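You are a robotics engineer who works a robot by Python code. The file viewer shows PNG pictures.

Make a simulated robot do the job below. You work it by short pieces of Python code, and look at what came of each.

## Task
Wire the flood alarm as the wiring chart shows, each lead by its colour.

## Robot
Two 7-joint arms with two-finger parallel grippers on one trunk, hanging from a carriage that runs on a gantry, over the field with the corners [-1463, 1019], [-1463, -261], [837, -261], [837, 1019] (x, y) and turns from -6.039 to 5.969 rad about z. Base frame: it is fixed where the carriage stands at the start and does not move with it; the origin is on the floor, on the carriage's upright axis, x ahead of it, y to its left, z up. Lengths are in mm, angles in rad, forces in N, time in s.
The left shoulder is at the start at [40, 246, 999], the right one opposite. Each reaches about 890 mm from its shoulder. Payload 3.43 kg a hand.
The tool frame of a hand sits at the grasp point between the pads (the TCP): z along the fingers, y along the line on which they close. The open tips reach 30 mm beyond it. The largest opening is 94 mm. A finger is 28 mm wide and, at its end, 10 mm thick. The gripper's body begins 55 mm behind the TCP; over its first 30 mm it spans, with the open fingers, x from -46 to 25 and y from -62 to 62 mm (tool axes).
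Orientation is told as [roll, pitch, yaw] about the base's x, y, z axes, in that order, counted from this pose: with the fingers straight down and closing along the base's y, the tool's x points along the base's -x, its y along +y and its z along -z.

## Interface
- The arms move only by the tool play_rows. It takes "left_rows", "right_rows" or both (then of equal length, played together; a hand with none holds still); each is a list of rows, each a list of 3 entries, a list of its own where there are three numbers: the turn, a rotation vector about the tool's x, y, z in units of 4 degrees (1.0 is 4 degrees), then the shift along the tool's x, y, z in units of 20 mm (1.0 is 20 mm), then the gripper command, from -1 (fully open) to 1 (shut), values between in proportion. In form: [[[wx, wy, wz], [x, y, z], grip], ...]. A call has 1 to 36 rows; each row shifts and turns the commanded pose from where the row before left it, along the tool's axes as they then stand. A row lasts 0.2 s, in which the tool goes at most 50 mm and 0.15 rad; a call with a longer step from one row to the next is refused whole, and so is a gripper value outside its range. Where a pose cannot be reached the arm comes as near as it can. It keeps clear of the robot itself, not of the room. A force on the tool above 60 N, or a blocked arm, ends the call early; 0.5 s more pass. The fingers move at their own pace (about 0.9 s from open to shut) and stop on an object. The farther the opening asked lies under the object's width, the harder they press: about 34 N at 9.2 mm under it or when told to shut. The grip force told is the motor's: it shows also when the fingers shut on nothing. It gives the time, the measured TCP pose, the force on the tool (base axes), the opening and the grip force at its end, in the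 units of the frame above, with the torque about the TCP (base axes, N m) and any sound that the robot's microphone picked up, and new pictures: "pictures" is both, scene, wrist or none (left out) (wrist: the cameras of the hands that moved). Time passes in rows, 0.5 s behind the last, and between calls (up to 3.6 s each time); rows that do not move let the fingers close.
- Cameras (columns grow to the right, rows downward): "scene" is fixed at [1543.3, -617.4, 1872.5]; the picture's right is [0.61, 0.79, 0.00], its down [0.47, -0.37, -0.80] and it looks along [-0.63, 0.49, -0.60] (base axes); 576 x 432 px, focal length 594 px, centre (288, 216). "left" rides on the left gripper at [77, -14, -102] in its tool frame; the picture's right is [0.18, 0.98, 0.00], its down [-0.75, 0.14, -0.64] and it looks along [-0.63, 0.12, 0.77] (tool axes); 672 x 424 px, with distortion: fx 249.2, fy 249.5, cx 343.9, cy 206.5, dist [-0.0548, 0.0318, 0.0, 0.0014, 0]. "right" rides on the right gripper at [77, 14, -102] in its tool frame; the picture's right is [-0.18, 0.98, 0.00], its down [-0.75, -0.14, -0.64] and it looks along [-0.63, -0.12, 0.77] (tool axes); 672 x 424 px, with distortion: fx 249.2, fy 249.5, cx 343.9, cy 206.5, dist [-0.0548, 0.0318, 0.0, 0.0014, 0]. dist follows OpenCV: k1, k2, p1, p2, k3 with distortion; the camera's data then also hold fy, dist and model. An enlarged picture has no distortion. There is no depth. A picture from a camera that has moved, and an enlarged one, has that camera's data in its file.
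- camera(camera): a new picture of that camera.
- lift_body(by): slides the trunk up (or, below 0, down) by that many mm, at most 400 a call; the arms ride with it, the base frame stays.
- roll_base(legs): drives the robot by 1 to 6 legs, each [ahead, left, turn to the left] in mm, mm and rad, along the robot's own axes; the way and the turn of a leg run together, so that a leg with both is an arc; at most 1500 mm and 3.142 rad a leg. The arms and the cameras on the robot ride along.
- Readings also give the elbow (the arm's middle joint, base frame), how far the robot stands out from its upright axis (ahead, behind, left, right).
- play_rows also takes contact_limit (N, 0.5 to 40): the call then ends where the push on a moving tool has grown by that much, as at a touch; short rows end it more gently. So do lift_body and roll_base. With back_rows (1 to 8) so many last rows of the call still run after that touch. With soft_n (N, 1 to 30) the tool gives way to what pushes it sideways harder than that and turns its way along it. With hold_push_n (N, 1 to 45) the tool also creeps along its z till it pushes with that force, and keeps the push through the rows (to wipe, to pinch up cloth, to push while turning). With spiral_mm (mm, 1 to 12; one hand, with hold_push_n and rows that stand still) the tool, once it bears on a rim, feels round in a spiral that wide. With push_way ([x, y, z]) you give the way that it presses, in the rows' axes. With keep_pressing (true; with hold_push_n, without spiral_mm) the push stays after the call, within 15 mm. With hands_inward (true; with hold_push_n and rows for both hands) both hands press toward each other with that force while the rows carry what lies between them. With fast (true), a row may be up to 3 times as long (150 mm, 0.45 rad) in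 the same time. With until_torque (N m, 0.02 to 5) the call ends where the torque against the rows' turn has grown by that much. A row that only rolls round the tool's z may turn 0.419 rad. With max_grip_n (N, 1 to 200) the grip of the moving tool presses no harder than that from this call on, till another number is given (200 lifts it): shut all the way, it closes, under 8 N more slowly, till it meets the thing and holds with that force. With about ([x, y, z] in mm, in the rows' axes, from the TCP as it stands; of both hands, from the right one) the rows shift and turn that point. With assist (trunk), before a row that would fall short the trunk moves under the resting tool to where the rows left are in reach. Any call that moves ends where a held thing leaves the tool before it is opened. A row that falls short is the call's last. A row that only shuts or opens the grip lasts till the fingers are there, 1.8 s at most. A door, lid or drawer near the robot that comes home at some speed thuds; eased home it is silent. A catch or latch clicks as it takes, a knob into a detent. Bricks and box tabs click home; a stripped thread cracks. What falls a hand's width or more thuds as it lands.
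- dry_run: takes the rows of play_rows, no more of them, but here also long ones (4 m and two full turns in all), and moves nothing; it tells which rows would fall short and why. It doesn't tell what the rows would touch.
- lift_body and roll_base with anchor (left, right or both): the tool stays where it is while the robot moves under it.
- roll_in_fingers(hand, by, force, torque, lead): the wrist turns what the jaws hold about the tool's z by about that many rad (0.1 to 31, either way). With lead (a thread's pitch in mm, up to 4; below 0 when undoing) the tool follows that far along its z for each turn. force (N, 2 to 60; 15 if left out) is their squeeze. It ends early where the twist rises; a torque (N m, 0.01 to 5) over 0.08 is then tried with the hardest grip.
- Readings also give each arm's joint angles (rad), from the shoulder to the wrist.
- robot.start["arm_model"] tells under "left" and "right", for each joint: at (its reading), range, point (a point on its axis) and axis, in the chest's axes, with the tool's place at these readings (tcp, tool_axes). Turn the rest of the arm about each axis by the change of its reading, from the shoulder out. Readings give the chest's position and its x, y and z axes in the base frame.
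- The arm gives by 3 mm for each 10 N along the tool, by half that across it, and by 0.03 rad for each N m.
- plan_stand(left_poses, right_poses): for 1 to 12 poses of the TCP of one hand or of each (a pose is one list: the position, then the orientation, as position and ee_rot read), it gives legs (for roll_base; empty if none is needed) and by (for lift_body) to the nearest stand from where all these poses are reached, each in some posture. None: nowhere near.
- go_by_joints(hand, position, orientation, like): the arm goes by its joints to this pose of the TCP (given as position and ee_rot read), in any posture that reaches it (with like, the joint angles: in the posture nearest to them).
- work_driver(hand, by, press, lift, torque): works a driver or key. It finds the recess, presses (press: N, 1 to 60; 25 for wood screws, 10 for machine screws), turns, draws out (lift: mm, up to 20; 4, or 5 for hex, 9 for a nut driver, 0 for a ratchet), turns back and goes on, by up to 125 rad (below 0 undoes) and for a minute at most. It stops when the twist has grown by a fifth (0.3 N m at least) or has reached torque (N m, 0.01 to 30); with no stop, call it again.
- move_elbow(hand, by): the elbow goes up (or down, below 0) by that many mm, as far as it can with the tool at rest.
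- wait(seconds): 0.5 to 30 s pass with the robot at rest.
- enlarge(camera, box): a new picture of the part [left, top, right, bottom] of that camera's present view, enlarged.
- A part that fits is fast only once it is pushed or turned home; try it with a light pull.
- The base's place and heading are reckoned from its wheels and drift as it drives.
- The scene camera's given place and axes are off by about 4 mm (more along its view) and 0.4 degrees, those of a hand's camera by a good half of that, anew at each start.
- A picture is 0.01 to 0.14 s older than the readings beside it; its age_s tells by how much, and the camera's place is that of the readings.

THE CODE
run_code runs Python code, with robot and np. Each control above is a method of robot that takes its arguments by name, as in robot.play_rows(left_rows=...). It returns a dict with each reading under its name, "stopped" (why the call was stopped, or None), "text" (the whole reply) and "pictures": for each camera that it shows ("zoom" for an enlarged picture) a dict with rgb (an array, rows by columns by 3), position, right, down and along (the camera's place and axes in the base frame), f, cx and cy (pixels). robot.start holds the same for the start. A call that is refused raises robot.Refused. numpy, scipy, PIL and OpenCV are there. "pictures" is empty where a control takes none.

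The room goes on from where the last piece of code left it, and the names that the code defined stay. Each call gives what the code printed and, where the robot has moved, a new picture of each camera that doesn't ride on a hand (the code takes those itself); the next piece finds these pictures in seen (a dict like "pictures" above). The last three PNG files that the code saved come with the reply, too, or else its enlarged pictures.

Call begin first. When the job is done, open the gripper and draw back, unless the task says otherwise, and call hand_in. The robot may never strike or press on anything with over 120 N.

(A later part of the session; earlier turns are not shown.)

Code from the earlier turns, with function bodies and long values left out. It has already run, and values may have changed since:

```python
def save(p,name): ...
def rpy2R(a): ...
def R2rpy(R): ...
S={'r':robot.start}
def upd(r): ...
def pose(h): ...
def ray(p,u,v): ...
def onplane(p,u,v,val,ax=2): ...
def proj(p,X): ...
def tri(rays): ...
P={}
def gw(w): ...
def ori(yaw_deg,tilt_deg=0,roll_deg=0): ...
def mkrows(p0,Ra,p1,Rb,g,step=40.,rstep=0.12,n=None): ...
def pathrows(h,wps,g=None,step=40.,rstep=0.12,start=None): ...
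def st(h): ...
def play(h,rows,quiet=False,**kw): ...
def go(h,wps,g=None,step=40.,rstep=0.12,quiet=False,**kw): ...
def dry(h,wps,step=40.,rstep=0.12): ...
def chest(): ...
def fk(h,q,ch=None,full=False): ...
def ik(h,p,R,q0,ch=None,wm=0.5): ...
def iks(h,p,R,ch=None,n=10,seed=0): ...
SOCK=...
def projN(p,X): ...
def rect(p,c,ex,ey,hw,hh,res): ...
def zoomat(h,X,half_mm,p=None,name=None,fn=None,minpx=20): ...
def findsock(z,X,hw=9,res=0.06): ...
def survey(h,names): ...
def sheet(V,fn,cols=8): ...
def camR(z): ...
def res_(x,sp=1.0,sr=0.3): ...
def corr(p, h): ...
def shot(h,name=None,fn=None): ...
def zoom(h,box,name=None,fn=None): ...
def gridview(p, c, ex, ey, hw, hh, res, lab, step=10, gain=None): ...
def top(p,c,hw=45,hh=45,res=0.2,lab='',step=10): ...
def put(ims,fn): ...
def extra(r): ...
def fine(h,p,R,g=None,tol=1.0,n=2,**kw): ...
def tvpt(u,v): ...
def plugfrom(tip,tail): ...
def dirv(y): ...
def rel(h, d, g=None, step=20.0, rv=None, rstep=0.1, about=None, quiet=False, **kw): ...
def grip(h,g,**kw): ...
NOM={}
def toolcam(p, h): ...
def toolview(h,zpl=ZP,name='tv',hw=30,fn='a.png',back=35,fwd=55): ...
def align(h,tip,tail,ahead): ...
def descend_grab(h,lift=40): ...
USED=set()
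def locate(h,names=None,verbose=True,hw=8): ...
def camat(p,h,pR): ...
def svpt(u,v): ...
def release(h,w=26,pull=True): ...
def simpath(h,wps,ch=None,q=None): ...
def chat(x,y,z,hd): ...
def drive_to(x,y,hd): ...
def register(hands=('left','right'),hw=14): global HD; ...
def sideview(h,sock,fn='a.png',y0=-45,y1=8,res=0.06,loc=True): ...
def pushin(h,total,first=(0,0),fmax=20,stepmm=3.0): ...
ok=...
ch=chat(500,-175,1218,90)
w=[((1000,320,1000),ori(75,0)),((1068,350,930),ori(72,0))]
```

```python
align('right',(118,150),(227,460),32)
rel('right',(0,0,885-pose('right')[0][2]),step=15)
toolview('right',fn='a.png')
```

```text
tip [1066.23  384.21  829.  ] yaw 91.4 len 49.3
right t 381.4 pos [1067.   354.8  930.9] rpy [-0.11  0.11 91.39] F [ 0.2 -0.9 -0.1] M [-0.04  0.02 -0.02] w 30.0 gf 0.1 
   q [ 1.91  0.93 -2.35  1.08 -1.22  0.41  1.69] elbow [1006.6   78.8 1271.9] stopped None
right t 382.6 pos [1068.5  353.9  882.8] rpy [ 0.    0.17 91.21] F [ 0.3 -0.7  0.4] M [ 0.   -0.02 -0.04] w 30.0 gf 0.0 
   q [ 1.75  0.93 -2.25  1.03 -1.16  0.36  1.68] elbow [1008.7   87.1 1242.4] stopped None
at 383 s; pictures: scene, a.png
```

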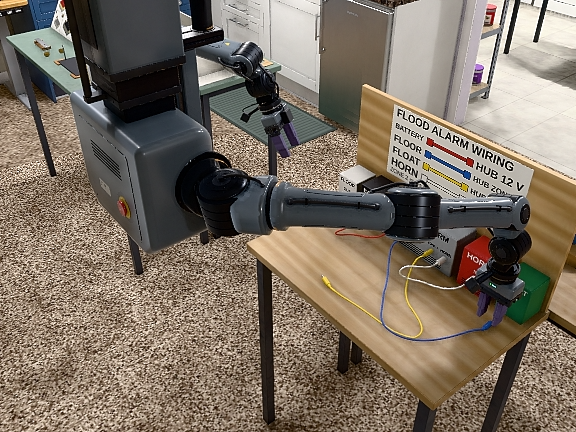

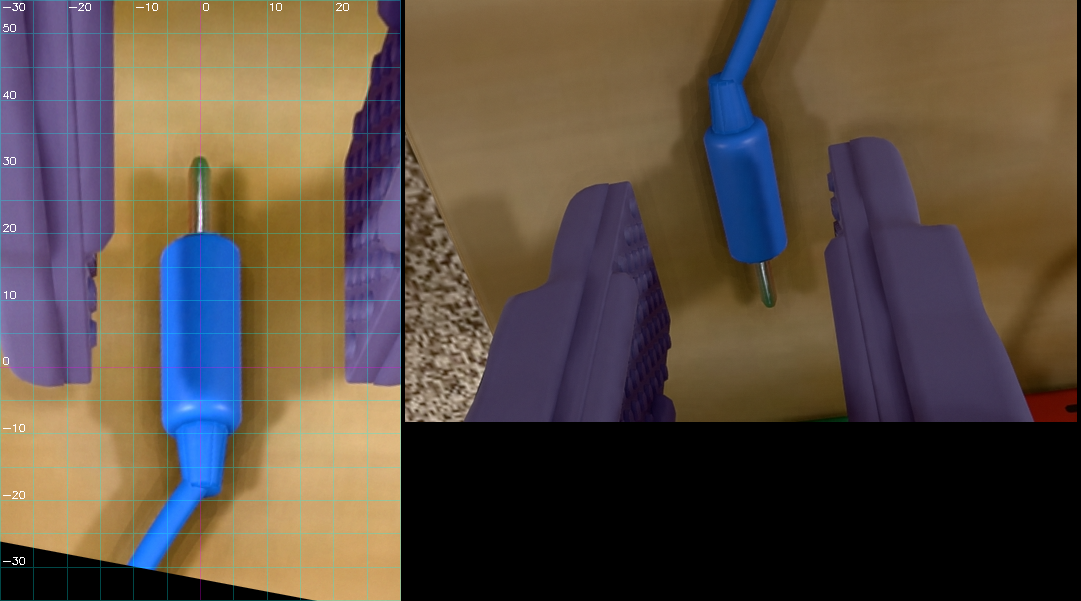

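```python
descend_grab('right',lift=50)
w=[((1030,290,990),ori(95,0)),((930,250,1060),ori(110,0)),((800,245,1070),ori(135,0))]
dry('right',w);go('right',w,step=20,rstep=0.1)
shot('right',fn='a.png');zoom('scene',[280,200,520,380],fn='b.png')
```

```text
>> stopped in row 9 (right hand): the force on the tool changed by as much as was asked; the commanded pose now lies on the row's line, as far along as the tool got
right t 385.8 pos [1067.3  352.5  850.3] rpy [ 0.    0.   91.44] F [0.7 0.  0. ] M [0.03 0.04 0.01] w 30.0 gf 0.1 
   q [ 1.65  0.93 -2.17  0.99 -1.13  0.33  1.66] elbow [1004.5   90.3 1216.7] stopped stopped in row 9 (right hand): the force on the tool changed by as much as was asked; the commanded pose now lies on the row's line, as far along as the tool got
right t 387.1 pos [1069.1  353.5  850.9] rpy [ 0.   -0.11 91.44] F [ 0.  -0.2 -0.5] M [-0.02 -0.02 -0.01] w 10.3 gf 34.4 
   q [ 1.65  0.93 -2.17  0.98 -1.13  0.33  1.66] elbow [1004.5   90.3 1216.7] stopped None
right t 388.3 pos [1067.5  353.9  901.6] rpy [ 0.   -0.11 91.44] F [-0.1  0.1 -1. ] M [-0.02  0.    0.02] w 10.3 gf 34.1 
   q [ 1.76  0.96 -2.15  1.04 -1.25  0.3   1.64] elbow [1013.4   79.4 1242.1] stopped None
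right 11 every row is in reach
right t 392.8 pos [ 798.9  243.8 1071.8] rpy [ -0.06   0.17 134.76] F [ 0.5 -0.3 -0.4] M [-0.03 -0.01  0.  ] w 10.3 gf 34.0 
   q [ 2.43  0.88 -2.28  2.09 -1.32  0.44  1.85] elbow [ 997.3   32.2 1380.3] stopped None
at 393 s; pictures: scene, a.png, b.png
```

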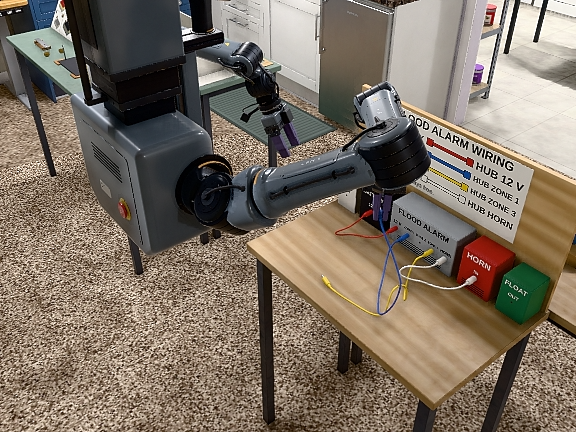

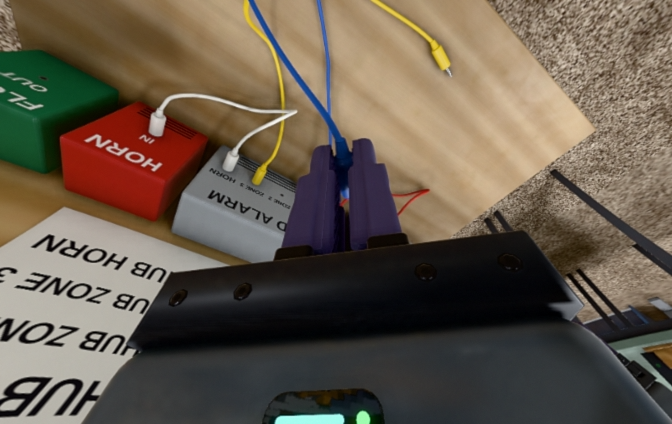

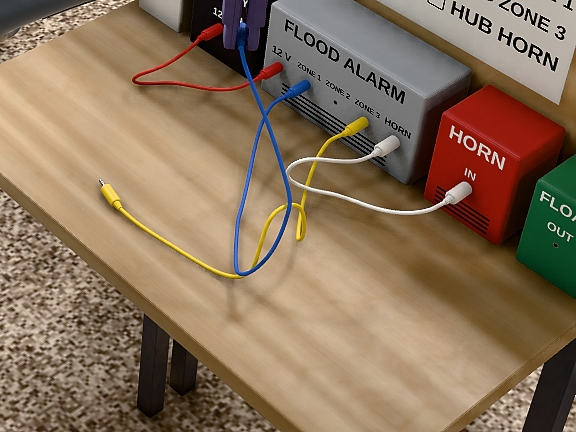

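```python
zoom('scene',[360,270,432,324],'zs',fn='a.png')
go('left',[((520,230,950),ori(-5,35))])
shot('left','l8',fn='b.png');zoomat('left',(890,190,860),90,name='zl',fn='c.png')
```

```text
left t 394.4 pos [520.2 225.8 955.5] rpy [ -0.11 -35.07  -5.1 ] F [-1.1 -0.3  0.3] M [ 0.03 -0.01  0.05] w 66.2 gf 0.1 
   q [ 1.78  0.54 -1.98  2.04 -0.62  0.13  1.43] elbow [ 105.6  168.3 1269.2] stopped None
at 394 s; pictures: scene, a.png, b.png, c.png
```

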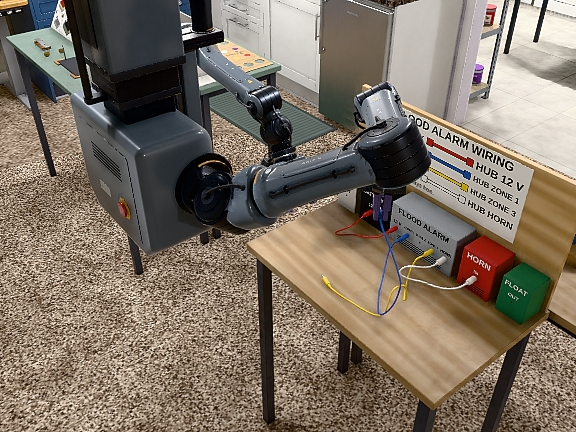

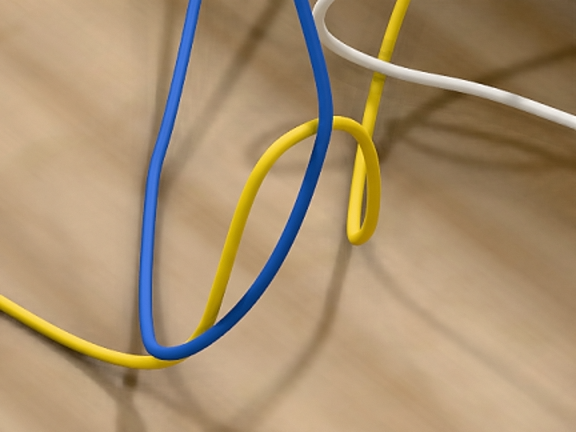

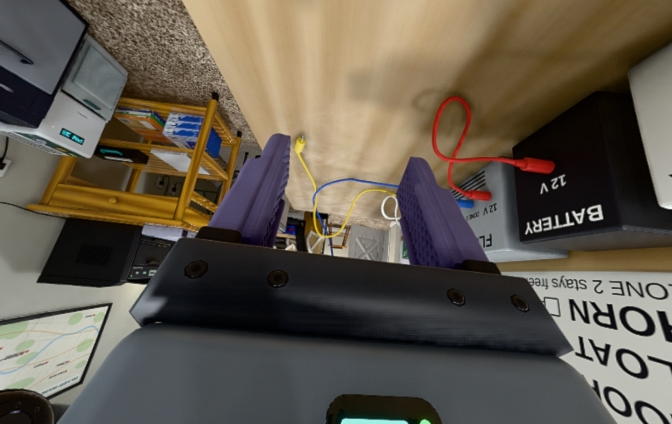

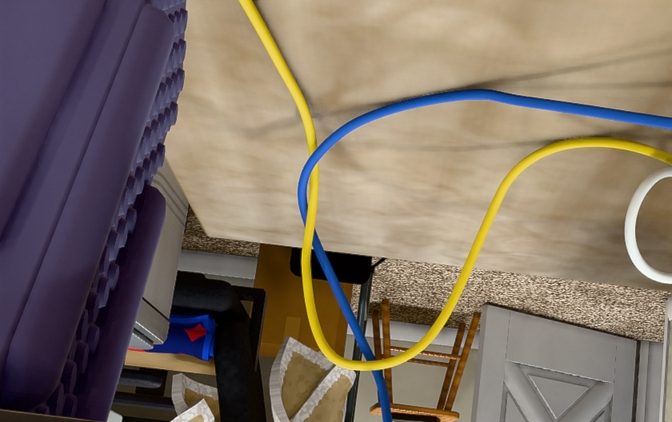

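```python
print('arch top',tri([ray(P['zs'],335,122),ray(P['zl'],355,367)]))
print('blue bend',tri([ray(P['zs'],165,353),ray(P['zl'],303,190)]))
go('left',[((380,280,990),ori(10,30))],quiet=True)
r=upd(robot.lift_body(by=80));extra(r);st('right')
w=[((830,180,1150),ori(150,0))]
dry('right',w);go('right',w,step=20,rstep=0.1)
zoom('scene',[280,180,520,360],fn='a.png');shot('left',fn='b.png')
```

```text
arch top (array([910.22, 206.86, 923.45]), [1.9591999974888354, 1.9591999974890166])
blue bend (array([896.56, 169.18, 847.7 ]), [5.188529610600396, 5.188529610600268])
right t 397.1 pos [ 799.9  243.7 1151.8] rpy [ -0.06   0.06 134.76] F [-0.1 -0.1  0.1] M [-0.02  0.03  0.  ] w 10.3 gf 33.4 
   q [ 2.43  0.88 -2.29  2.09 -1.32  0.44  1.85] elbow [ 993.4   29.9 1461.7] stopped None
right 3 every row is in reach
right t 398.5 pos [ 828.1  179.8 1149.6] rpy [ -0.11   0.23 150.29] F [-0.7  0.7 -0.6] M [-0.01  0.   -0.01] w 10.3 gf 33.9 
   q [ 2.57  1.08 -2.33  2.3  -1.42  0.42  1.59] elbow [1038.3  -21.8 1437.1] stopped None
at 399 s; pictures: scene, a.png, b.png
```

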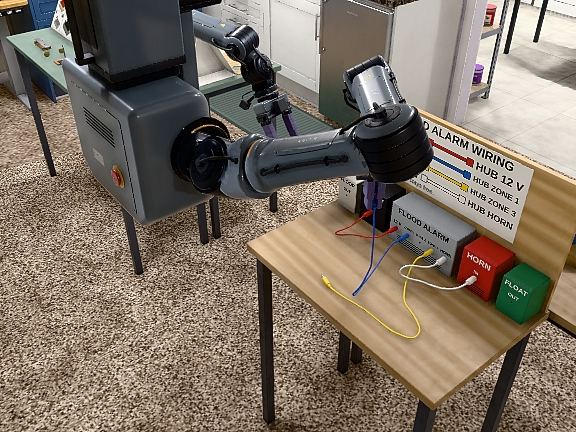

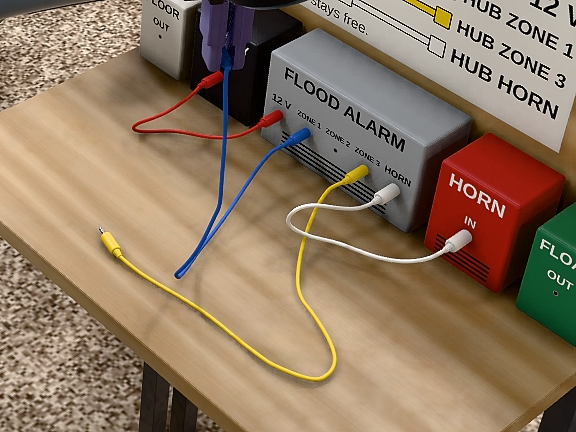

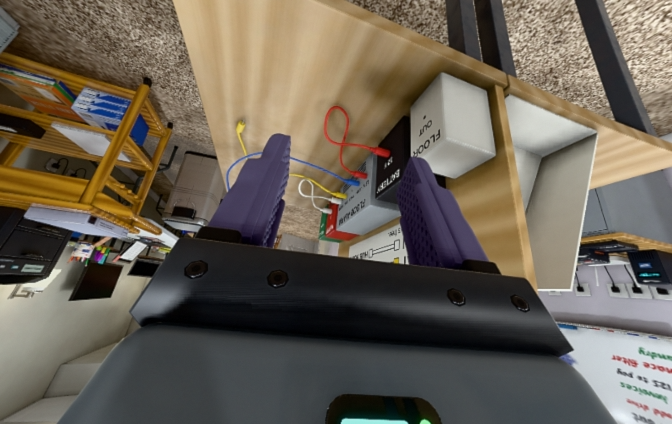

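```python
go('left',[((280,300,1060),ori(25,30))],quiet=True)
w=[((700,250,1150),ori(160,0)),((560,290,1100),ori(150,0))]
dry('right',w);go('right',w,step=20,rstep=0.1)
r=upd(robot.lift_body(by=-80));extra(r);st('right')
sH=SOCK['FLOOR']
w=[((490,330,960),ori(120,0)),((sH[0],362,920),ori(90,0)),((sH[0],372,894),ori(90,0))]
dry('right',w);go('right',w,step=18,rstep=0.1)
pl=sH+[0,-8,0]-175*dirv(32)+[0,0,22]
w=[(pl,ori(32,40))]
dry('left',w);go('left',w,g=gw(66))
sideview('right','FLOOR',y0=-40);shot('right',fn='b.png');shot('left',fn='c.png')
```

```text
right 8 every row is in reach
right t 404.3 pos [ 560.4  289.2 1100.7] rpy [  0.17  -0.57 149.89] F [ 0.8 -0.2  0.7] M [0.01 0.01 0.  ] w 10.3 gf 33.6 
   q [ 2.11  0.27 -2.06  1.8  -1.12  0.43  2.03] elbow [ 811.1  159.1 1459.5] stopped None
right t 405.9 pos [ 560.9  289.3 1022.6] rpy [  0.17  -0.46 149.89] F [-0.3 -0.4  0.1] M [-0.04  0.01 -0.03] w 10.3 gf 33.8 
   q [ 2.13  0.26 -2.07  1.8  -1.1   0.44  2.03] elbow [ 810.4  156.9 1378.6] stopped None
right 11 every row is in reach
right t 409.3 pos [507.3 372.4 892.6] rpy [ 0.   -0.06 89.95] F [-0.3 -1.3  0. ] M [ 0.    0.02 -0.01] w 10.3 gf 34.2 
   q [ 1.72  0.   -2.06  1.2  -1.16  0.31  2.8 ] elbow [ 723.3  201.9 1259.9] stopped None
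left 3 every row is in reach
left t 410.3 pos [357.9 322.4 891.3] rpy [  0.29 -39.71  31.74] F [0.3 0.  0.2] M [-0.02  0.01  0.  ] w 66.2 gf 0.1 
   q [ 1.64  0.93 -2.11  1.98 -0.41 -0.11  1.47] elbow [   1.5   90.8 1226.6] stopped None
locate right [] corr [0. 0. 0. 0. 0. 0.] rms None -> pos [506.2 371.7 893. ] rpy [ 0.11 -0.06 90.07]
locate left ['FLOOR'] corr [ 0.59 -0.61  0.76  0.04 -0.09 -0.1 ] rms 0.005 -> pos [358.49 321.79 892.06] rpy [  0.28 -39.8   31.64]
mid-plane x at the face minus socket x: -0.12  zero row 233.33333333333334
at 410 s; pictures: scene, a.png, b.png, c.png
```

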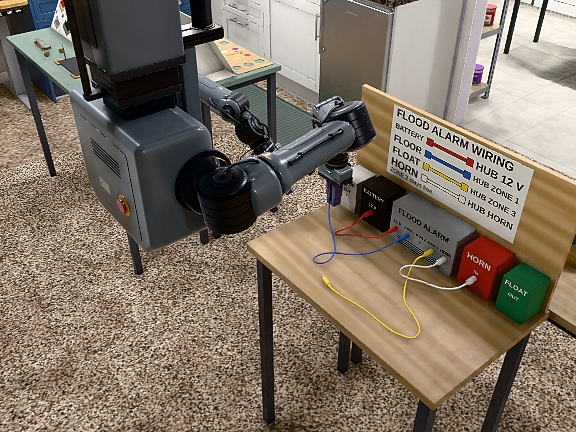

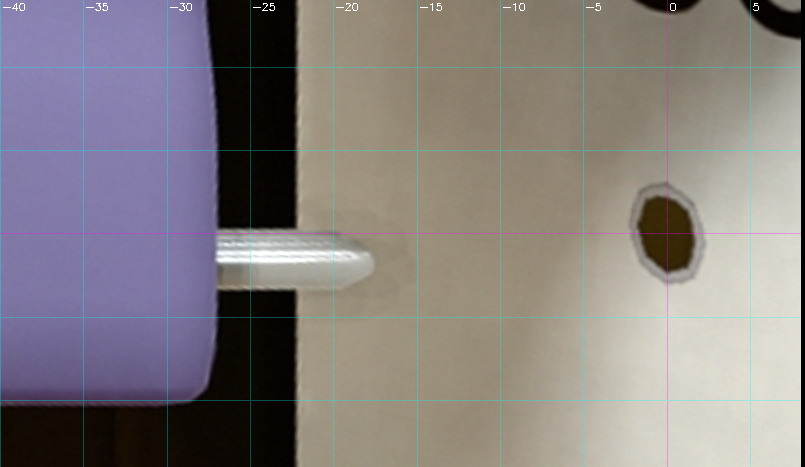

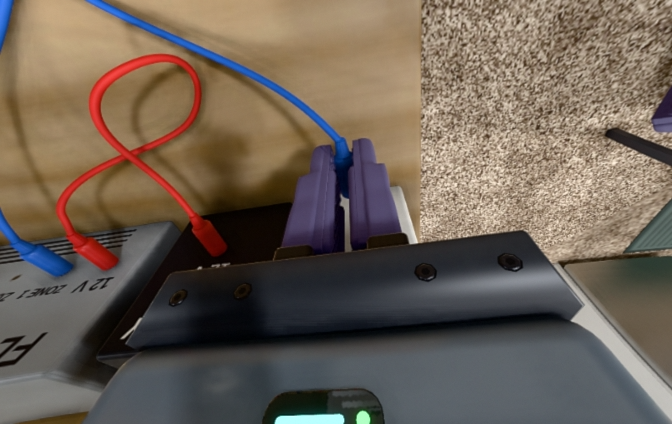

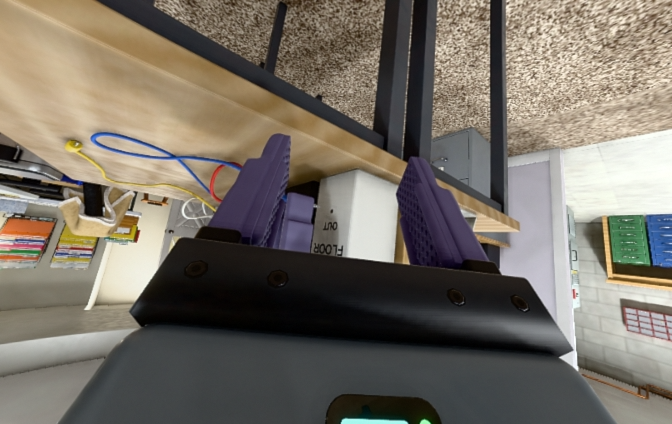

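```python
rel('right',(0,14.5,1.6),step=5)
sideview('right','FLOOR',y0=-30)
print(fk('right',S['r']['right_joint angles'])[0], shot('right')['position']-pose('right')[1]@NOM['right'][0])
```

```text
right t 411.3 pos [507.6 386.4 893.3] rpy [ 0.   -0.06 90.07] F [ 0.2  0.5 -0.5] M [ 0.   -0.01  0.02] w 10.3 gf 34.2 
   q [ 1.7  -0.03 -2.09  1.11 -1.15  0.34  2.75] elbow [ 712.1  202.1 1258.6] stopped None
locate right [] corr [0. 0. 0. 0. 0. 0.] rms None -> pos [507.6 386.4 893.3] rpy [ 0.   -0.06 90.07]
locate left ['FLOOR'] corr [ 0.79 -1.01  0.26  0.   -0.04 -0.16] rms 0.006 -> pos [358.79 321.59 891.96] rpy [  0.32 -40.03  31.71]
mid-plane x at the face minus socket x: 1.34  zero row 233.33333333333334
[507.75 386.61 894.11] [506.71 386.32 895.48]
at 411 s; pictures: scene, a.png
```

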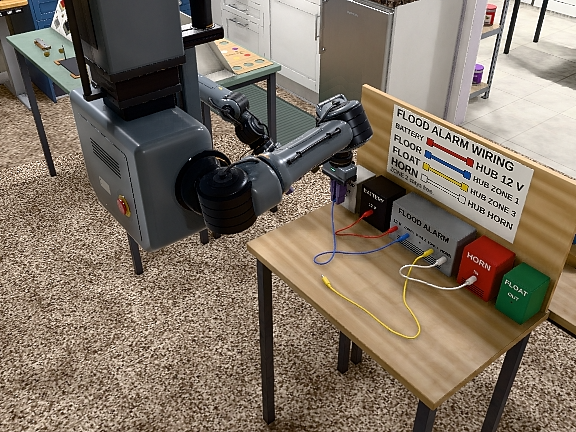

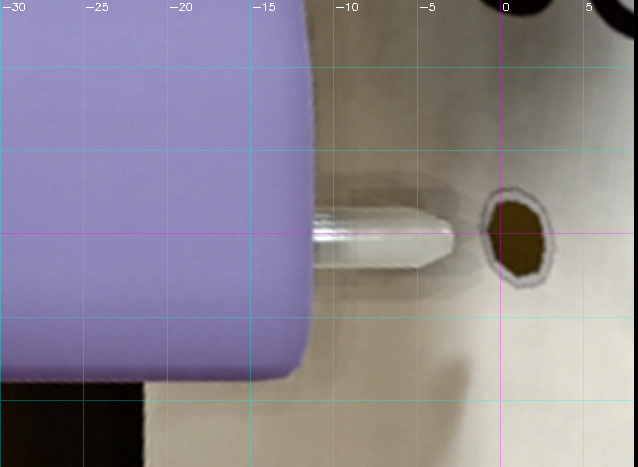

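```python
r=rel('right',(-1.0,1.0,0.1),step=1,contact_limit=3)
r=rel('right',(0,6,0),step=0.8,contact_limit=4)
sideview('right','FLOOR',y0=-30)
```

```text
right t 411.9 pos [505.5 386.6 894.5] rpy [ 0.   -0.06 90.07] F [0.  0.6 0.2] M [ 0.02  0.02 -0.01] w 10.3 gf 33.6 
   q [ 1.7  -0.04 -2.09  1.11 -1.15  0.34  2.75] elbow [ 709.3  201.8 1254.6] stopped None
right t 413.8 pos [507.6 392.1 893.4] rpy [ 0.06  0.23 90.01] F [ 0.9 -2.7  1.9] M [-0.06  0.02 -0.03] w 10.3 gf 33.7 
   q [ 1.7  -0.05 -2.09  1.07 -1.16  0.36  2.73] elbow [ 704.4  201.9 1252.5] stopped None
locate right [] corr [0. 0. 0. 0. 0. 0.] rms None -> pos [507.6 392.1 893.4] rpy [ 0.06  0.23 90.01]
locate left [] corr [0. 0. 0. 0. 0. 0.] rms None -> pos [358.2 322.2 891.5] rpy [  0.29 -39.88  31.86]
mid-plane x at the face minus socket x: 1.35  zero row 233.33333333333334
at 414 s; pictures: scene, a.png
```

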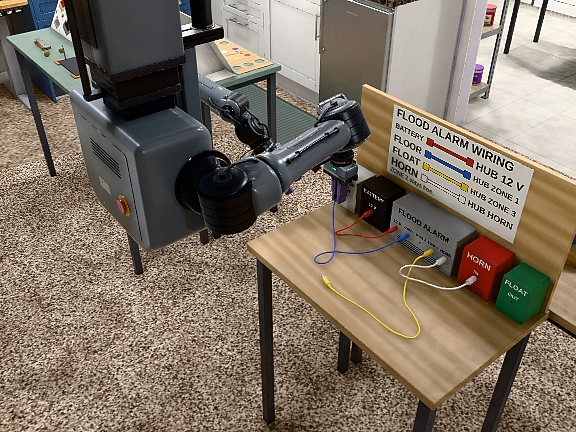

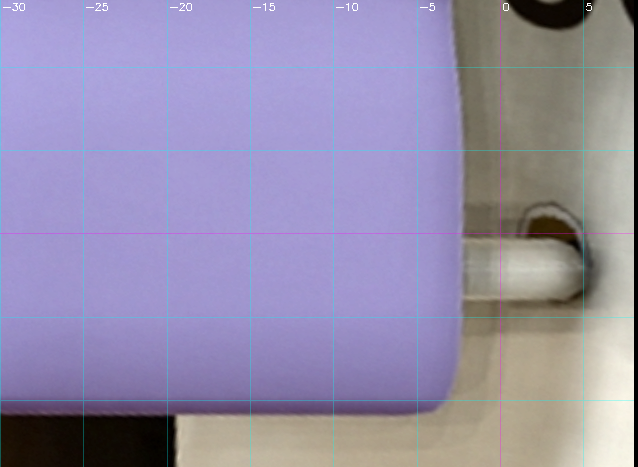

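```python
r=rel('right',(0.2,0,1.1),step=1,contact_limit=4)
r=rel('right',(0,3,0),step=0.8,contact_limit=5)
sideview('right','FLOOR',y0=-30)
```

```text
right t 414.3 pos [507.  392.2 895.1] rpy [ 0.06  0.06 89.9 ] F [ 0.5  0.  -0.7] M [ 0.   -0.02  0.01] w 10.3 gf 34.3 
   q [ 1.7  -0.05 -2.09  1.07 -1.16  0.36  2.73] elbow [ 707.7  201.2 1253.9] stopped None
right t 415.5 pos [507.7 393.6 895.5] rpy [-0.06  0.17 89.9 ] F [ 0.  -0.8 -1.1] M [-0.09 -0.02 -0.04] w 10.3 gf 34.0 
   q [ 1.7  -0.06 -2.1   1.06 -1.16  0.37  2.72] elbow [ 702.5  203.5 1251.5] stopped None
locate right [] corr [0. 0. 0. 0. 0. 0.] rms None -> pos [507.7 393.6 895.5] rpy [-0.06  0.17 89.9 ]
locate left [] corr [0. 0. 0. 0. 0. 0.] rms None -> pos [358.2 322.3 891.5] rpy [  0.29 -39.88  31.86]
mid-plane x at the face minus socket x: 1.55  zero row 233.33333333333334
at 415 s; pictures: scene, a.png
```

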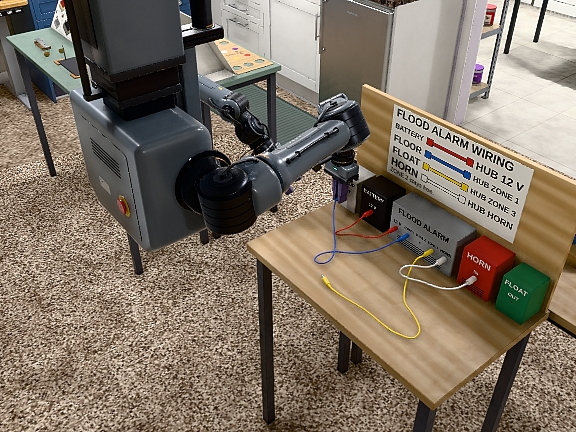

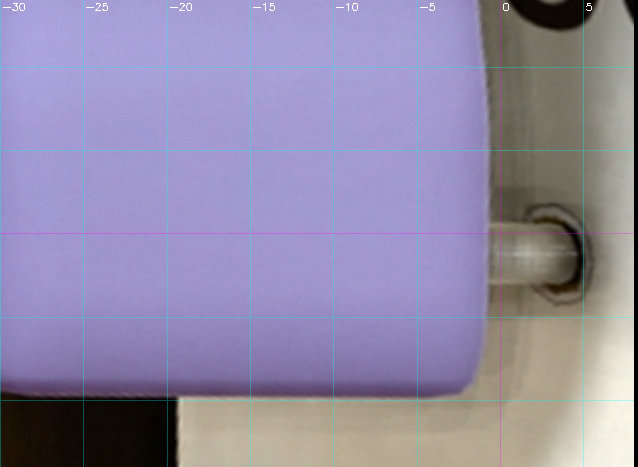

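```python
ok=pushin('right',24,fmax=20);print(ok)
if ok:
    release('right',w=26);rel('right',(0,-3,50),step=12);USED.add('FLOOR')
zoomat('left',SOCK['FLOOR']+[0,-15,0],22,fn='a.png')
```

```text
cmd 3.0 pos [507.  397.8 895.4] F [ 0.7 -2.6 -2.2] w 10.3
  cmd 6.0 pos [507.2 399.  894.9] F [ 0.7 -5.2 -0.7] w 10.3
  cmd 9.0 pos [507.7 401.1 894.4] F [  3.8 -11.4   3.3] w 10.3
   >> heard: snap
  cmd 12.0 pos [506.8 404.3 894.8] F [  3.8 -10.1   3. ] w 10.3
  cmd 15.0 pos [508.1 406.3 895.3] F [  4.1 -14.7   5.5] w 10.3
  cmd 18.0 pos [508.2 406.4 895.4] F [  4.1 -21.1   5.3] w 10.3
right t 422.0 pos [508.2 406.4 895.4] rpy [-0.23  1.09 90.01] F [  4.1 -21.1   5.3] M [-0.28 -0.06 -0.12] w 10.3 gf 34.1 
   q [ 1.68 -0.1  -2.13  0.94 -1.17  0.43  2.66] elbow [ 687.5  196.8 1249.1] stopped None
True
   y 406.4 F [3.3, -17.4, 3.7]
   y 406.3 F [3.4, -11.3, 0.9]
   y 406.2 F [3.5, -7.6, 2.4]
   y 406.0 F [1.6, -2.0, -0.7]
   y 406.0 F [2.1, -1.5, -0.4]
   y 406.0 F [3.3, 0.7, -1.7]
   y 405.9 F [1.8, 2.7, -0.5]
right t 425.8 pos [508.3 405.9 894.9] rpy [ 0.   -0.17 89.95] F [-0.3  2.7 -1. ] M [-0.02 -0.03  0.01] w 10.3 gf 34.2 
   q [ 1.68 -0.07 -2.1   1.   -1.16  0.38  2.69] elbow [ 696.7  200.2 1248.4] stopped None
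right t 426.5 pos [507.6 403.9 893.5] rpy [ 0.11 -0.23 90.07] F [-0.7  0.6 -0.2] M [-0.01 -0.03  0.02] w 26.5 gf 0.1 
   q [ 1.69 -0.07 -2.1   1.   -1.16  0.38  2.69] elbow [ 698.4  202.1 1251.7] stopped None
right t 427.9 pos [506.8 402.7 945.5] rpy [ 0.11 -0.11 90.07] F [0.6 0.2 0.6] M [0.   0.   0.01] w 26.5 gf 0.1 
   q [ 1.77 -0.05 -2.04  1.05 -1.24  0.41  2.69] elbow [ 706.3  201.1 1277.6] stopped None
at 428 s; pictures: scene, a.png
```

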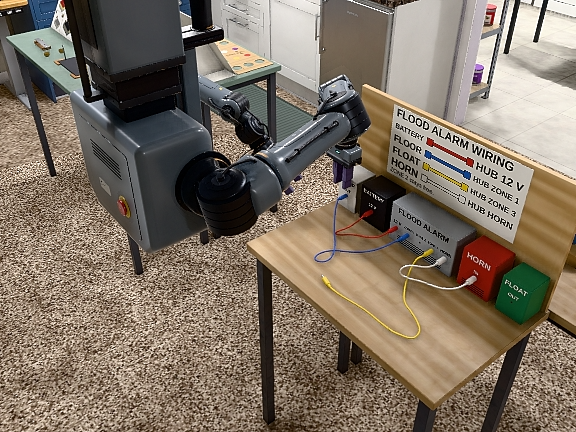

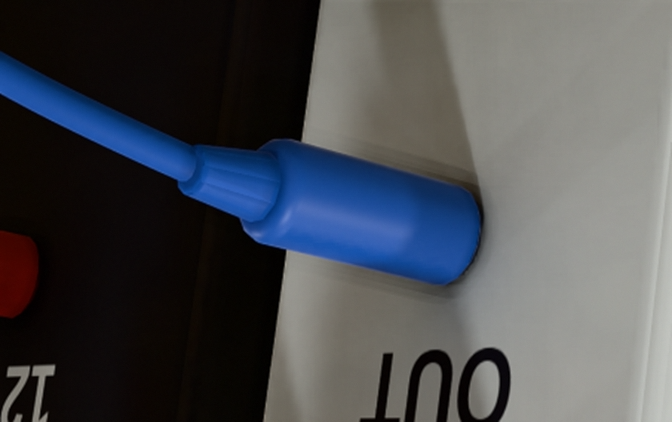

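```python
go('right',[((530,360,1010),ori(90,0)),((680,290,1020),ori(110,10))],quiet=True)
go('left',[((300,290,1020),ori(40,20))],quiet=True)
ch=chat(805,-190,1218,88)
simpath('right',[((716,163,950),ori(165,0)),((716,163,850),ori(165,0)),((850,200,1100),ori(140,0)),((1050,280,1000),ori(100,0)),((1077,370,894),ori(90,0)),((1077,406,894),ori(90,0))],ch)
simpath('left',[((915,335,950),ori(27,28))],ch)
drive_to(805,-190,88)
go('left',[((560,300,1020),ori(60,20))],quiet=True)
go('right',[((1000,290,1000),ori(105,20))],quiet=True)
register()
go('left',[((470,290,1020),ori(40,20))],quiet=True)
w=[((850,200,1000),ori(150,0)),((716,163,970),ori(165,0)),((716,163,888),ori(165,0))]
dry('right',w);go('right',w,g=gw(30))
toolview('right',fn='a.png');shot('right',fn='b.png')
```

```text
right [716. 163. 950.] q [ 1.95 -0.15 -1.93  1.76 -1.09  0.29  2.14] err 0.0 margin 0.25
right [716. 163. 850.] q [ 1.65 -0.17 -1.98  1.64 -1.15  0.05  2.03] err 0.0 margin 0.23
right [ 850.  200. 1100.] q [ 2.33  0.26 -1.95  1.98 -1.12  0.6   2.39] err 0.0 margin 0.35
right [1050.  280. 1000.] q [ 2.1   0.67 -2.16  1.88 -1.22  0.32  2.51] err 0.0 margin 0.25
right [1077.  370.  894.] q [ 1.74  0.56 -2.06  1.38 -1.2   0.21  2.37] err 0.0 margin 0.26
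right [1077.  406.  894.] q [ 1.71  0.45 -2.07  1.17 -1.21  0.28  2.27] err 0.0 margin 0.26
left [915. 335. 950.] q [ 1.59  0.21 -1.7   1.54 -0.98 -0.1   1.82] err 0.0 margin 0.4
base [822.3, -194.0, 1.527] 87.4906553164767 [824.8, -195.7, 1228.2] None
   left Z2 [-0.98  0.    0.35]
   left FLOAT [-1.07  0.    0.17]
   right Z2 [-1.7   0.   -0.73]
   right FLOAT [ 0.1   0.   -0.28]
register 4 [-0.6  -0.71  0.13  0.03 -0.32  0.66  0.08  0.32 -0.67  0.45] rms 0.09186365378051646
right 15 every row is in reach
right t 440.7 pos [715.2 164.5 885.6] rpy [  0.11   0.   164.84] F [-0.2  0.7 -0.5] M [0.03 0.   0.01] w 30.6 gf 0.1 
   q [ 1.81 -0.27 -2.03  1.6  -1.04  0.22  2.09] elbow [ 967.5  155.2 1286.4] stopped None
at 441 s; pictures: scene, a.png, b.png
```

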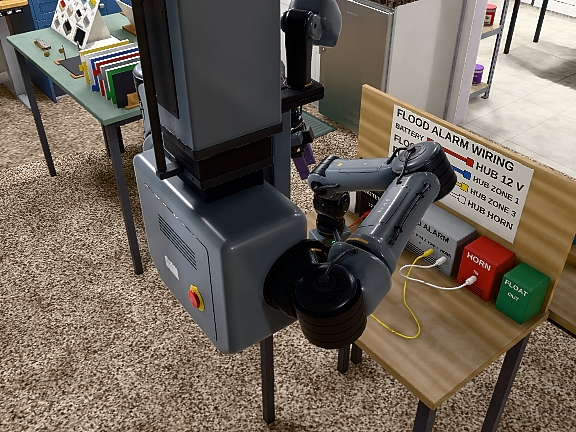

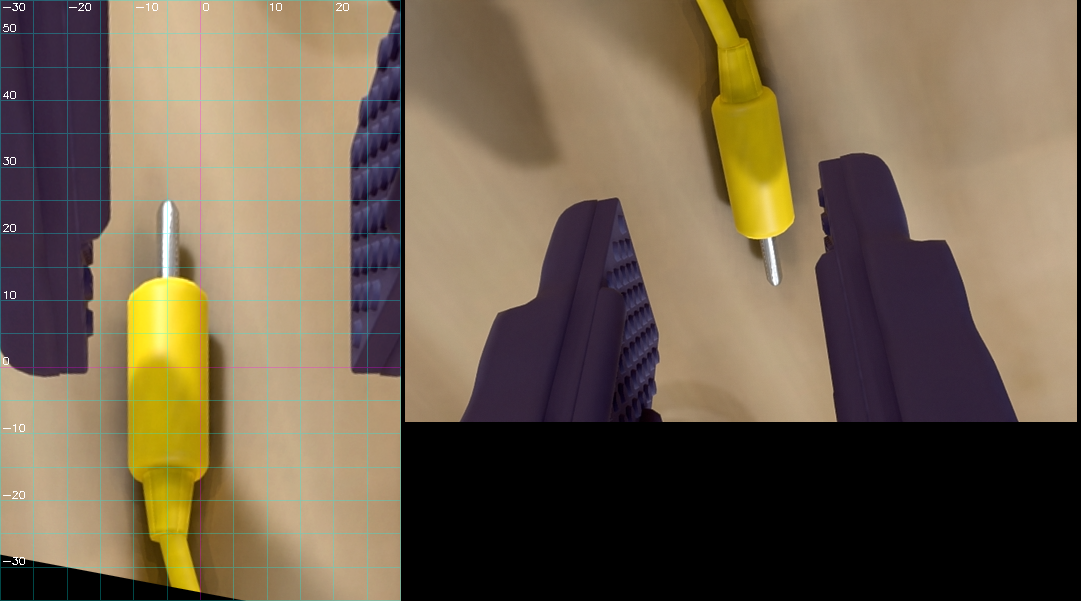

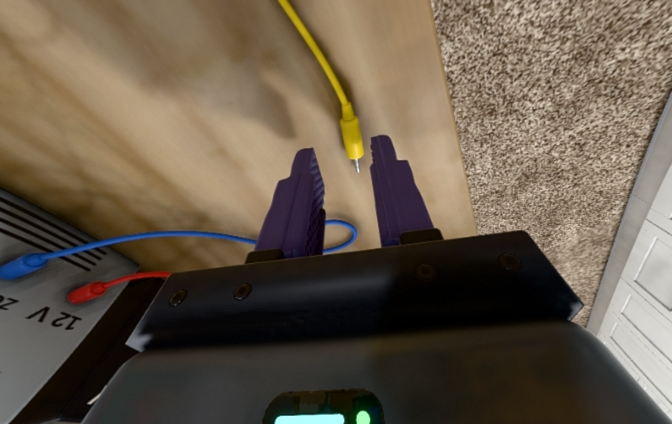

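```python
align('right',(167,200),(168,537),32)
descend_grab('right',lift=60)
sH=SOCK['FLOAT']
w=[((800,175,1020),ori(160,0)),((930,200,1080),ori(135,0)),((1060,270,1030),ori(105,0))]
dry('right',w);go('right',w,step=20,rstep=0.1)
zoom('scene',[320,200,560,380],fn='b.png')
w=[((sH[0],350,940),ori(90,0)),((sH[0],372,894.5),ori(90,0))]
dry('right',w);go('right',w,step=18,rstep=0.1)
shot('right',fn='c.png')
```

```text
tip [689.78 166.26 829.  ] yaw 165.0 len 50.6
right t 441.3 pos [718.8 157.1 886.1] rpy [  0.06   0.11 165.18] F [0.2 0.7 0. ] M [ 0.02 -0.01 -0.02] w 30.6 gf 0.1 
   q [ 1.81 -0.26 -2.02  1.64 -1.04  0.2   2.1 ] elbow [ 975.2  152.7 1287.6] stopped None
   >> stopped in row 9 (right hand): the force on the tool changed by as much as was asked; the commanded pose now lies on the row's line, as far along as the tool got
right t 444.6 pos [719.7 157.1 850.2] rpy [  0.06   0.11 165.18] F [ 0.  -0.8  0.3] M [0.   0.01 0.01] w 30.6 gf 0.1 
   q [ 1.74 -0.28 -2.08  1.59 -1.01  0.15  2.08] elbow [ 970.   155.  1258.8] stopped stopped in row 9 (right hand): the force on the tool changed by as much as was asked; the commanded pose now lies on the row's line, as far along as the tool got
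right t 445.9 pos [720.3 157.4 852. ] rpy [  0.06   0.11 165.18] F [ 0.4 -0.3  0.5] M [-0.04  0.03 -0.02] w 10.5 gf 34.2 
   q [ 1.74 -0.28 -2.08  1.59 -1.01  0.15  2.08] elbow [ 970.3  154.8 1267. ] stopped None
right t 447.4 pos [720.1 157.5 909.2] rpy [  0.06   0.11 165.18] F [ 0.2 -0.4  0.7] M [-0.02  0.02 -0.01] w 10.5 gf 33.4 
   q [ 1.83 -0.24 -1.97  1.66 -1.09  0.22  2.1 ] elbow [ 980.   150.4 1297.1] stopped None
right 13 every row is in reach
right t 452.5 pos [1059.4  271.2 1029.7] rpy [  0.23  -0.17 105.14] F [ 0.   0.3 -0.4] M [ 0.03 -0.02 -0.01] w 10.5 gf 34.3 
   q [ 2.16  0.63 -2.15  1.89 -1.22  0.38  2.44] elbow [1260.9   74.1 1370.9] stopped None
right 6 every row is in reach
right t 454.8 pos [1077.6  370.4  895.5] rpy [-0.23  0.06 90.07] F [ 0.6 -0.1  0.7] M [ 0.   -0.04 -0.01] w 10.5 gf 33.6 
   q [ 1.76  0.46 -2.13  1.35 -1.14  0.27  2.42] elbow [1215.1  139.1 1267.7] stopped None
at 455 s; pictures: scene, b.png, c.png
```

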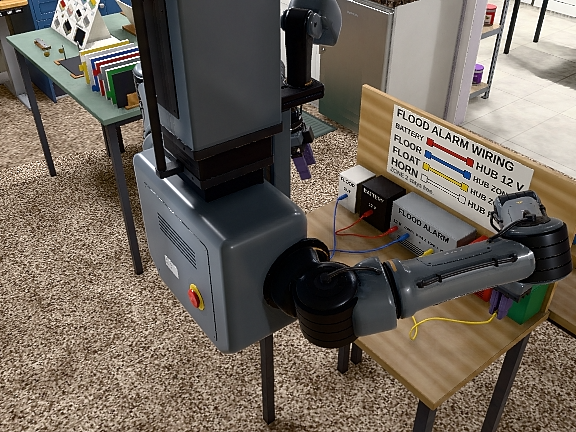

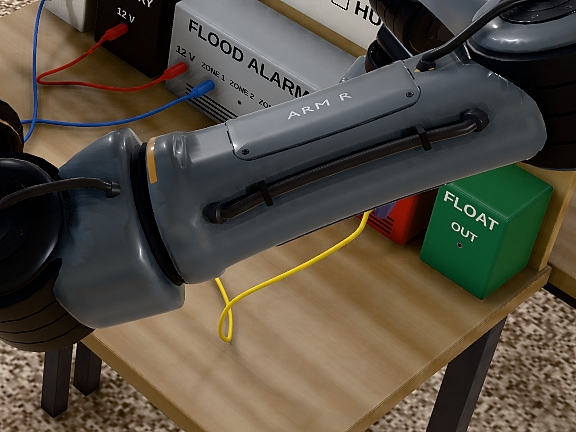

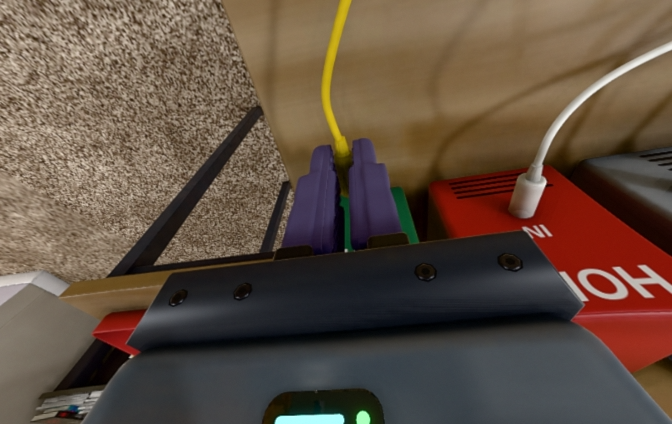

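```python
pl=sH+[0,-10,0]-178*dirv(27)+[0,0,63]
w=[(pl+[-40,-15,70],ori(27,28)),(pl,ori(27,33))]
dry('left',w);go('left',w,g=gw(66))
sideview('right','FLOAT',y0=-40);shot('left',fn='b.png')
print(pose('right')[0],fk('right',S['r']['right_joint angles'])[0], shot('right')['position']-pose('right')[1]@NOM['right'][0],sH)
```

```text
left 14 every row is in reach
left t 458.2 pos [921.3 330.4 934.2] rpy [  0.23 -32.83  26.76] F [-0.7  0.3  0.8] M [-0.02  0.03  0.03] w 66.2 gf 0.1 
   q [ 1.68  0.29 -1.9   1.66 -0.72 -0.1   1.88] elbow [ 526.7  187.9 1245.2] stopped None
locate right [] corr [0. 0. 0. 0. 0. 0.] rms None -> pos [1077.7  369.6  895.8] rpy [-0.23  0.06 90.07]
locate left ['FLOAT'] corr [ 0.95 -1.02  0.75  0.   -0.12 -0.17] rms 0.007 -> pos [922.25 329.38 934.95] rpy [  0.17 -32.94  26.62]
mid-plane x at the face minus socket x: 0.68  zero row 233.33333333333334
[1077.7  369.6  895.8] [1078.17  368.67  894.54] [1078.12  370.52  895.38] [1077.24  421.4   872.38]
at 458 s; pictures: scene, a.png, b.png
```

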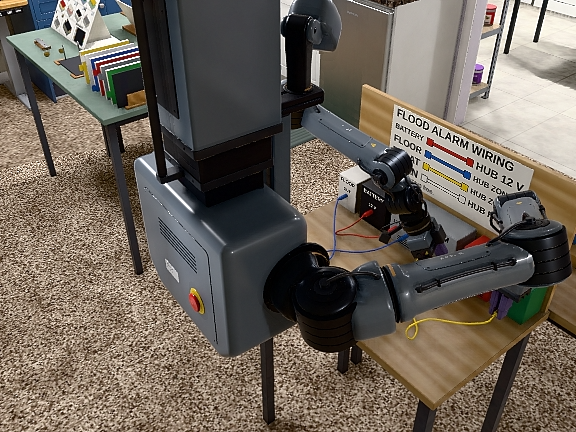

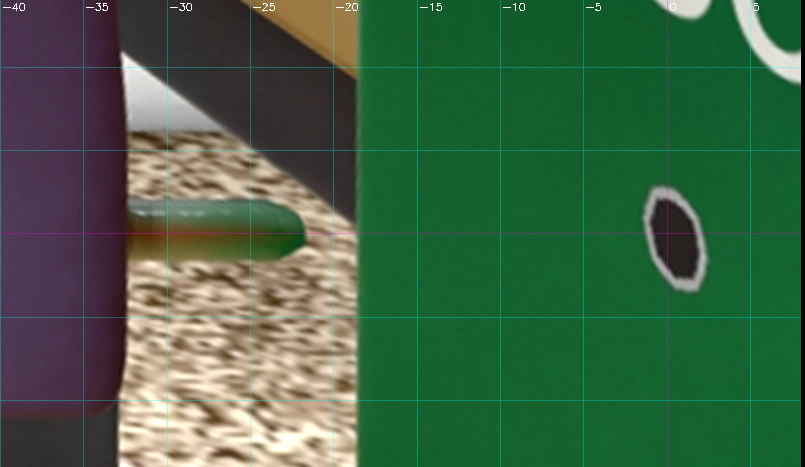

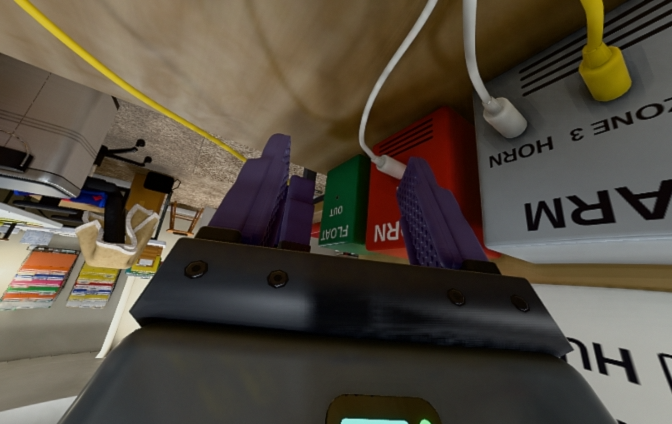

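```python
rel('right',(-0.8,19,-0.2),step=5)
sideview('right','FLOAT',y0=-30)
print(pose('right')[0],fk('right',S['r']['right_joint angles'])[0], shot('right')['position']-pose('right')[1]@NOM['right'][0],sH)
```

```text
right t 459.3 pos [1078.3  391.3  895.6] rpy [-0.23  0.17 89.95] F [ 0.1 -0.4 -0.2] M [-0.02 -0.01  0.  ] w 10.5 gf 33.9 
   q [ 1.76  0.41 -2.14  1.24 -1.16  0.32  2.37] elbow [1200.9  144.9 1258. ] stopped None
locate right [] corr [0. 0. 0. 0. 0. 0.] rms None -> pos [1078.3  391.3  895.6] rpy [-0.23  0.17 89.95]
locate left ['FLOAT'] corr [ 0.97 -0.83  1.08  0.03 -0.16 -0.15] rms 0.008 -> pos [922.47 329.67 935.68] rpy [  0.18 -32.99  26.63]
mid-plane x at the face minus socket x: 1.37  zero row 233.33333333333334
[1078.3  391.3  895.6] [1078.51  389.85  894.51] [1077.97  390.78  895.83] [1077.24  421.4   872.38]
at 459 s; pictures: scene, a.png
```

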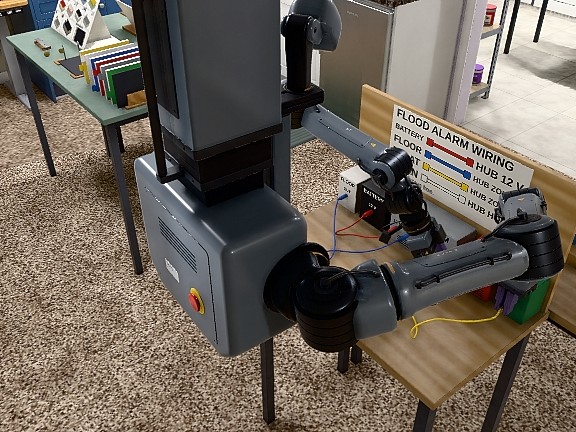

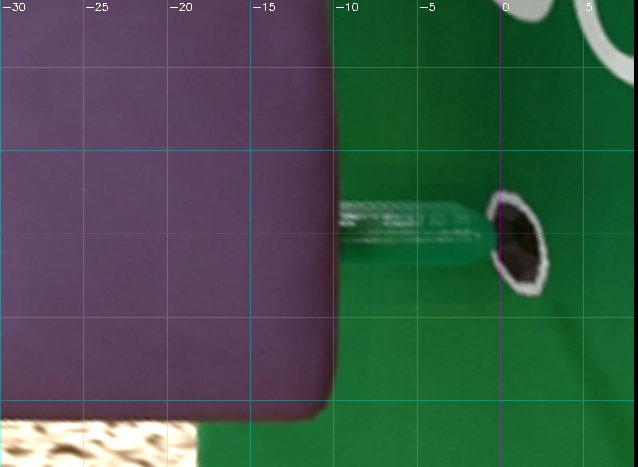

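```python
r=rel('right',(-1.1,0,0),step=1,contact_limit=3)
r=rel('right',(0,5,0),step=0.8,contact_limit=4)
sideview('right','FLOAT',y0=-30)
```

```text
right t 459.9 pos [1077.7  389.3  895.1] rpy [-0.23  0.06 89.95] F [ 0.6  0.3 -0.5] M [ 0.02  0.01 -0.01] w 10.5 gf 34.3 
   q [ 1.76  0.41 -2.14  1.24 -1.16  0.32  2.37] elbow [1198.4  143.4 1259.3] stopped None
right t 461.7 pos [1076.8  393.8  895.4] rpy [-0.23  0.17 90.07] F [ 1.1  0.2 -1.5] M [-0.06 -0.05 -0.04] w 10.5 gf 33.7 
   q [ 1.75  0.4  -2.14  1.22 -1.16  0.33  2.36] elbow [1198.2  147.  1256.3] stopped None
locate right [] corr [0. 0. 0. 0. 0. 0.] rms None -> pos [1076.8  393.8  895.4] rpy [-0.23  0.17 90.07]
locate left [] corr [0. 0. 0. 0. 0. 0.] rms None -> pos [921.6 330.3 934.5] rpy [  0.23 -32.83  26.76]
mid-plane x at the face minus socket x: -0.19  zero row 233.33333333333334
at 462 s; pictures: scene, a.png
```

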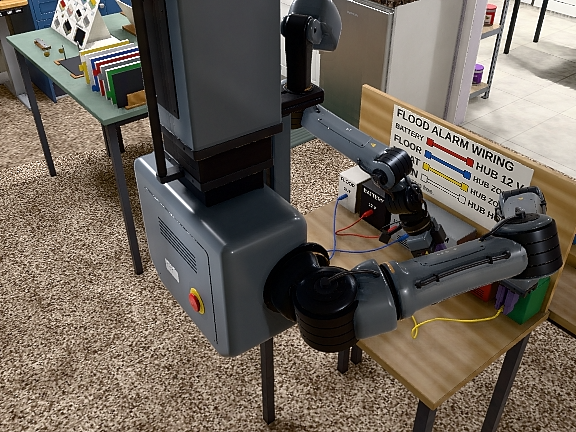

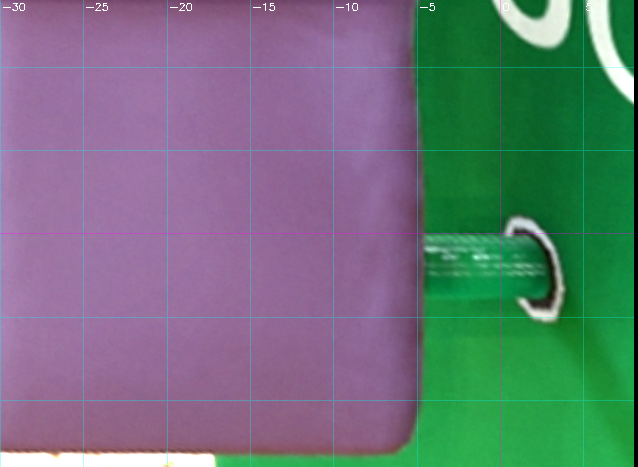

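```python
ok=pushin('right',24,fmax=20);print(ok)
if ok:
    release('right',w=26);rel('right',(0,-3,50),step=12);USED.add('FLOAT')
zoomat('left',SOCK['FLOAT']+[0,-15,0],22,fn='a.png')
```

```text
cmd 3.0 pos [1077.3  396.5  895.1] F [ 1.9 -4.3  1.2] w 10.5
  cmd 6.0 pos [1077.2  398.2  894.8] F [ 1.  -3.1 -0.2] w 10.5
  cmd 9.0 pos [1077.1  401.   896. ] F [ 1.7 -7.4  2.3] w 10.5
  cmd 12.0 pos [1077.8  400.7  896.1] F [  1.3 -10.5   3.4] w 10.5
   >> heard: snap
  cmd 15.0 pos [1077.1  405.2  895.8] F [ 0.2 -8.6  1.7] w 10.5
  cmd 18.0 pos [1077.1  405.7  895.9] F [  0.4 -14.9   4.6] w 10.5
  cmd 21.0 pos [1077.1  406.   895.7] F [ -0.1 -22.4   7.3] w 10.5
right t 468.8 pos [1077.1  406.   895.7] rpy [-0.23  1.2  90.13] F [ -0.1 -22.4   7.3] M [-0.34  0.03  0.04] w 10.5 gf 33.9 
   q [ 1.74  0.34 -2.15  1.1  -1.18  0.38  2.3 ] elbow [1179.3  154.5 1252.5] stopped None
True
   y 405.9 F [-0.1, -17.1, 5.5]
   y 405.8 F [0.6, -11.3, 2.9]
   y 405.7 F [-0.9, -5.9, 1.4]
   y 405.6 F [1.7, -1.6, -3.1]
   y 405.6 F [1.6, -2.3, 0.2]
   y 405.5 F [0.5, -0.2, -0.8]
   y 405.5 F [0.9, -0.3, -0.3]
   y 405.0 F [-1.2, 6.1, -4.5]
right t 472.5 pos [1077.2  405.1  895.7] rpy [-0.11 -0.23 90.01] F [-0.1  4.5 -3.8] M [-0.02 -0.01 -0.02] w 10.5 gf 33.6 
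   q [ 1.74  0.37 -2.14  1.15 -1.16  0.34  2.32] elbow [1187.8  148.2 1255.2] stopped None
right t 473.7 pos [1078.9  404.   894.2] rpy [-0.11 -0.23 90.01] F [ 0.3 -0.4 -0.6] M [-0.01  0.03 -0.02] w 25.6 gf 0.0 
   q [ 1.74  0.38 -2.14  1.15 -1.16  0.34  2.32] elbow [1187.9  150.6 1253.4] stopped None
right t 475.1 pos [1077.7  402.3  944.6] rpy [-0.11 -0.23 90.01] F [ 0.5 -0.2 -0.2] M [-0.01  0.   -0.01] w 25.6 gf 0.0 
   q [ 1.82  0.4  -2.1   1.2  -1.25  0.36  2.32] elbow [1195.5  143.  1280.6] stopped None
at 475 s; pictures: scene, a.png
```

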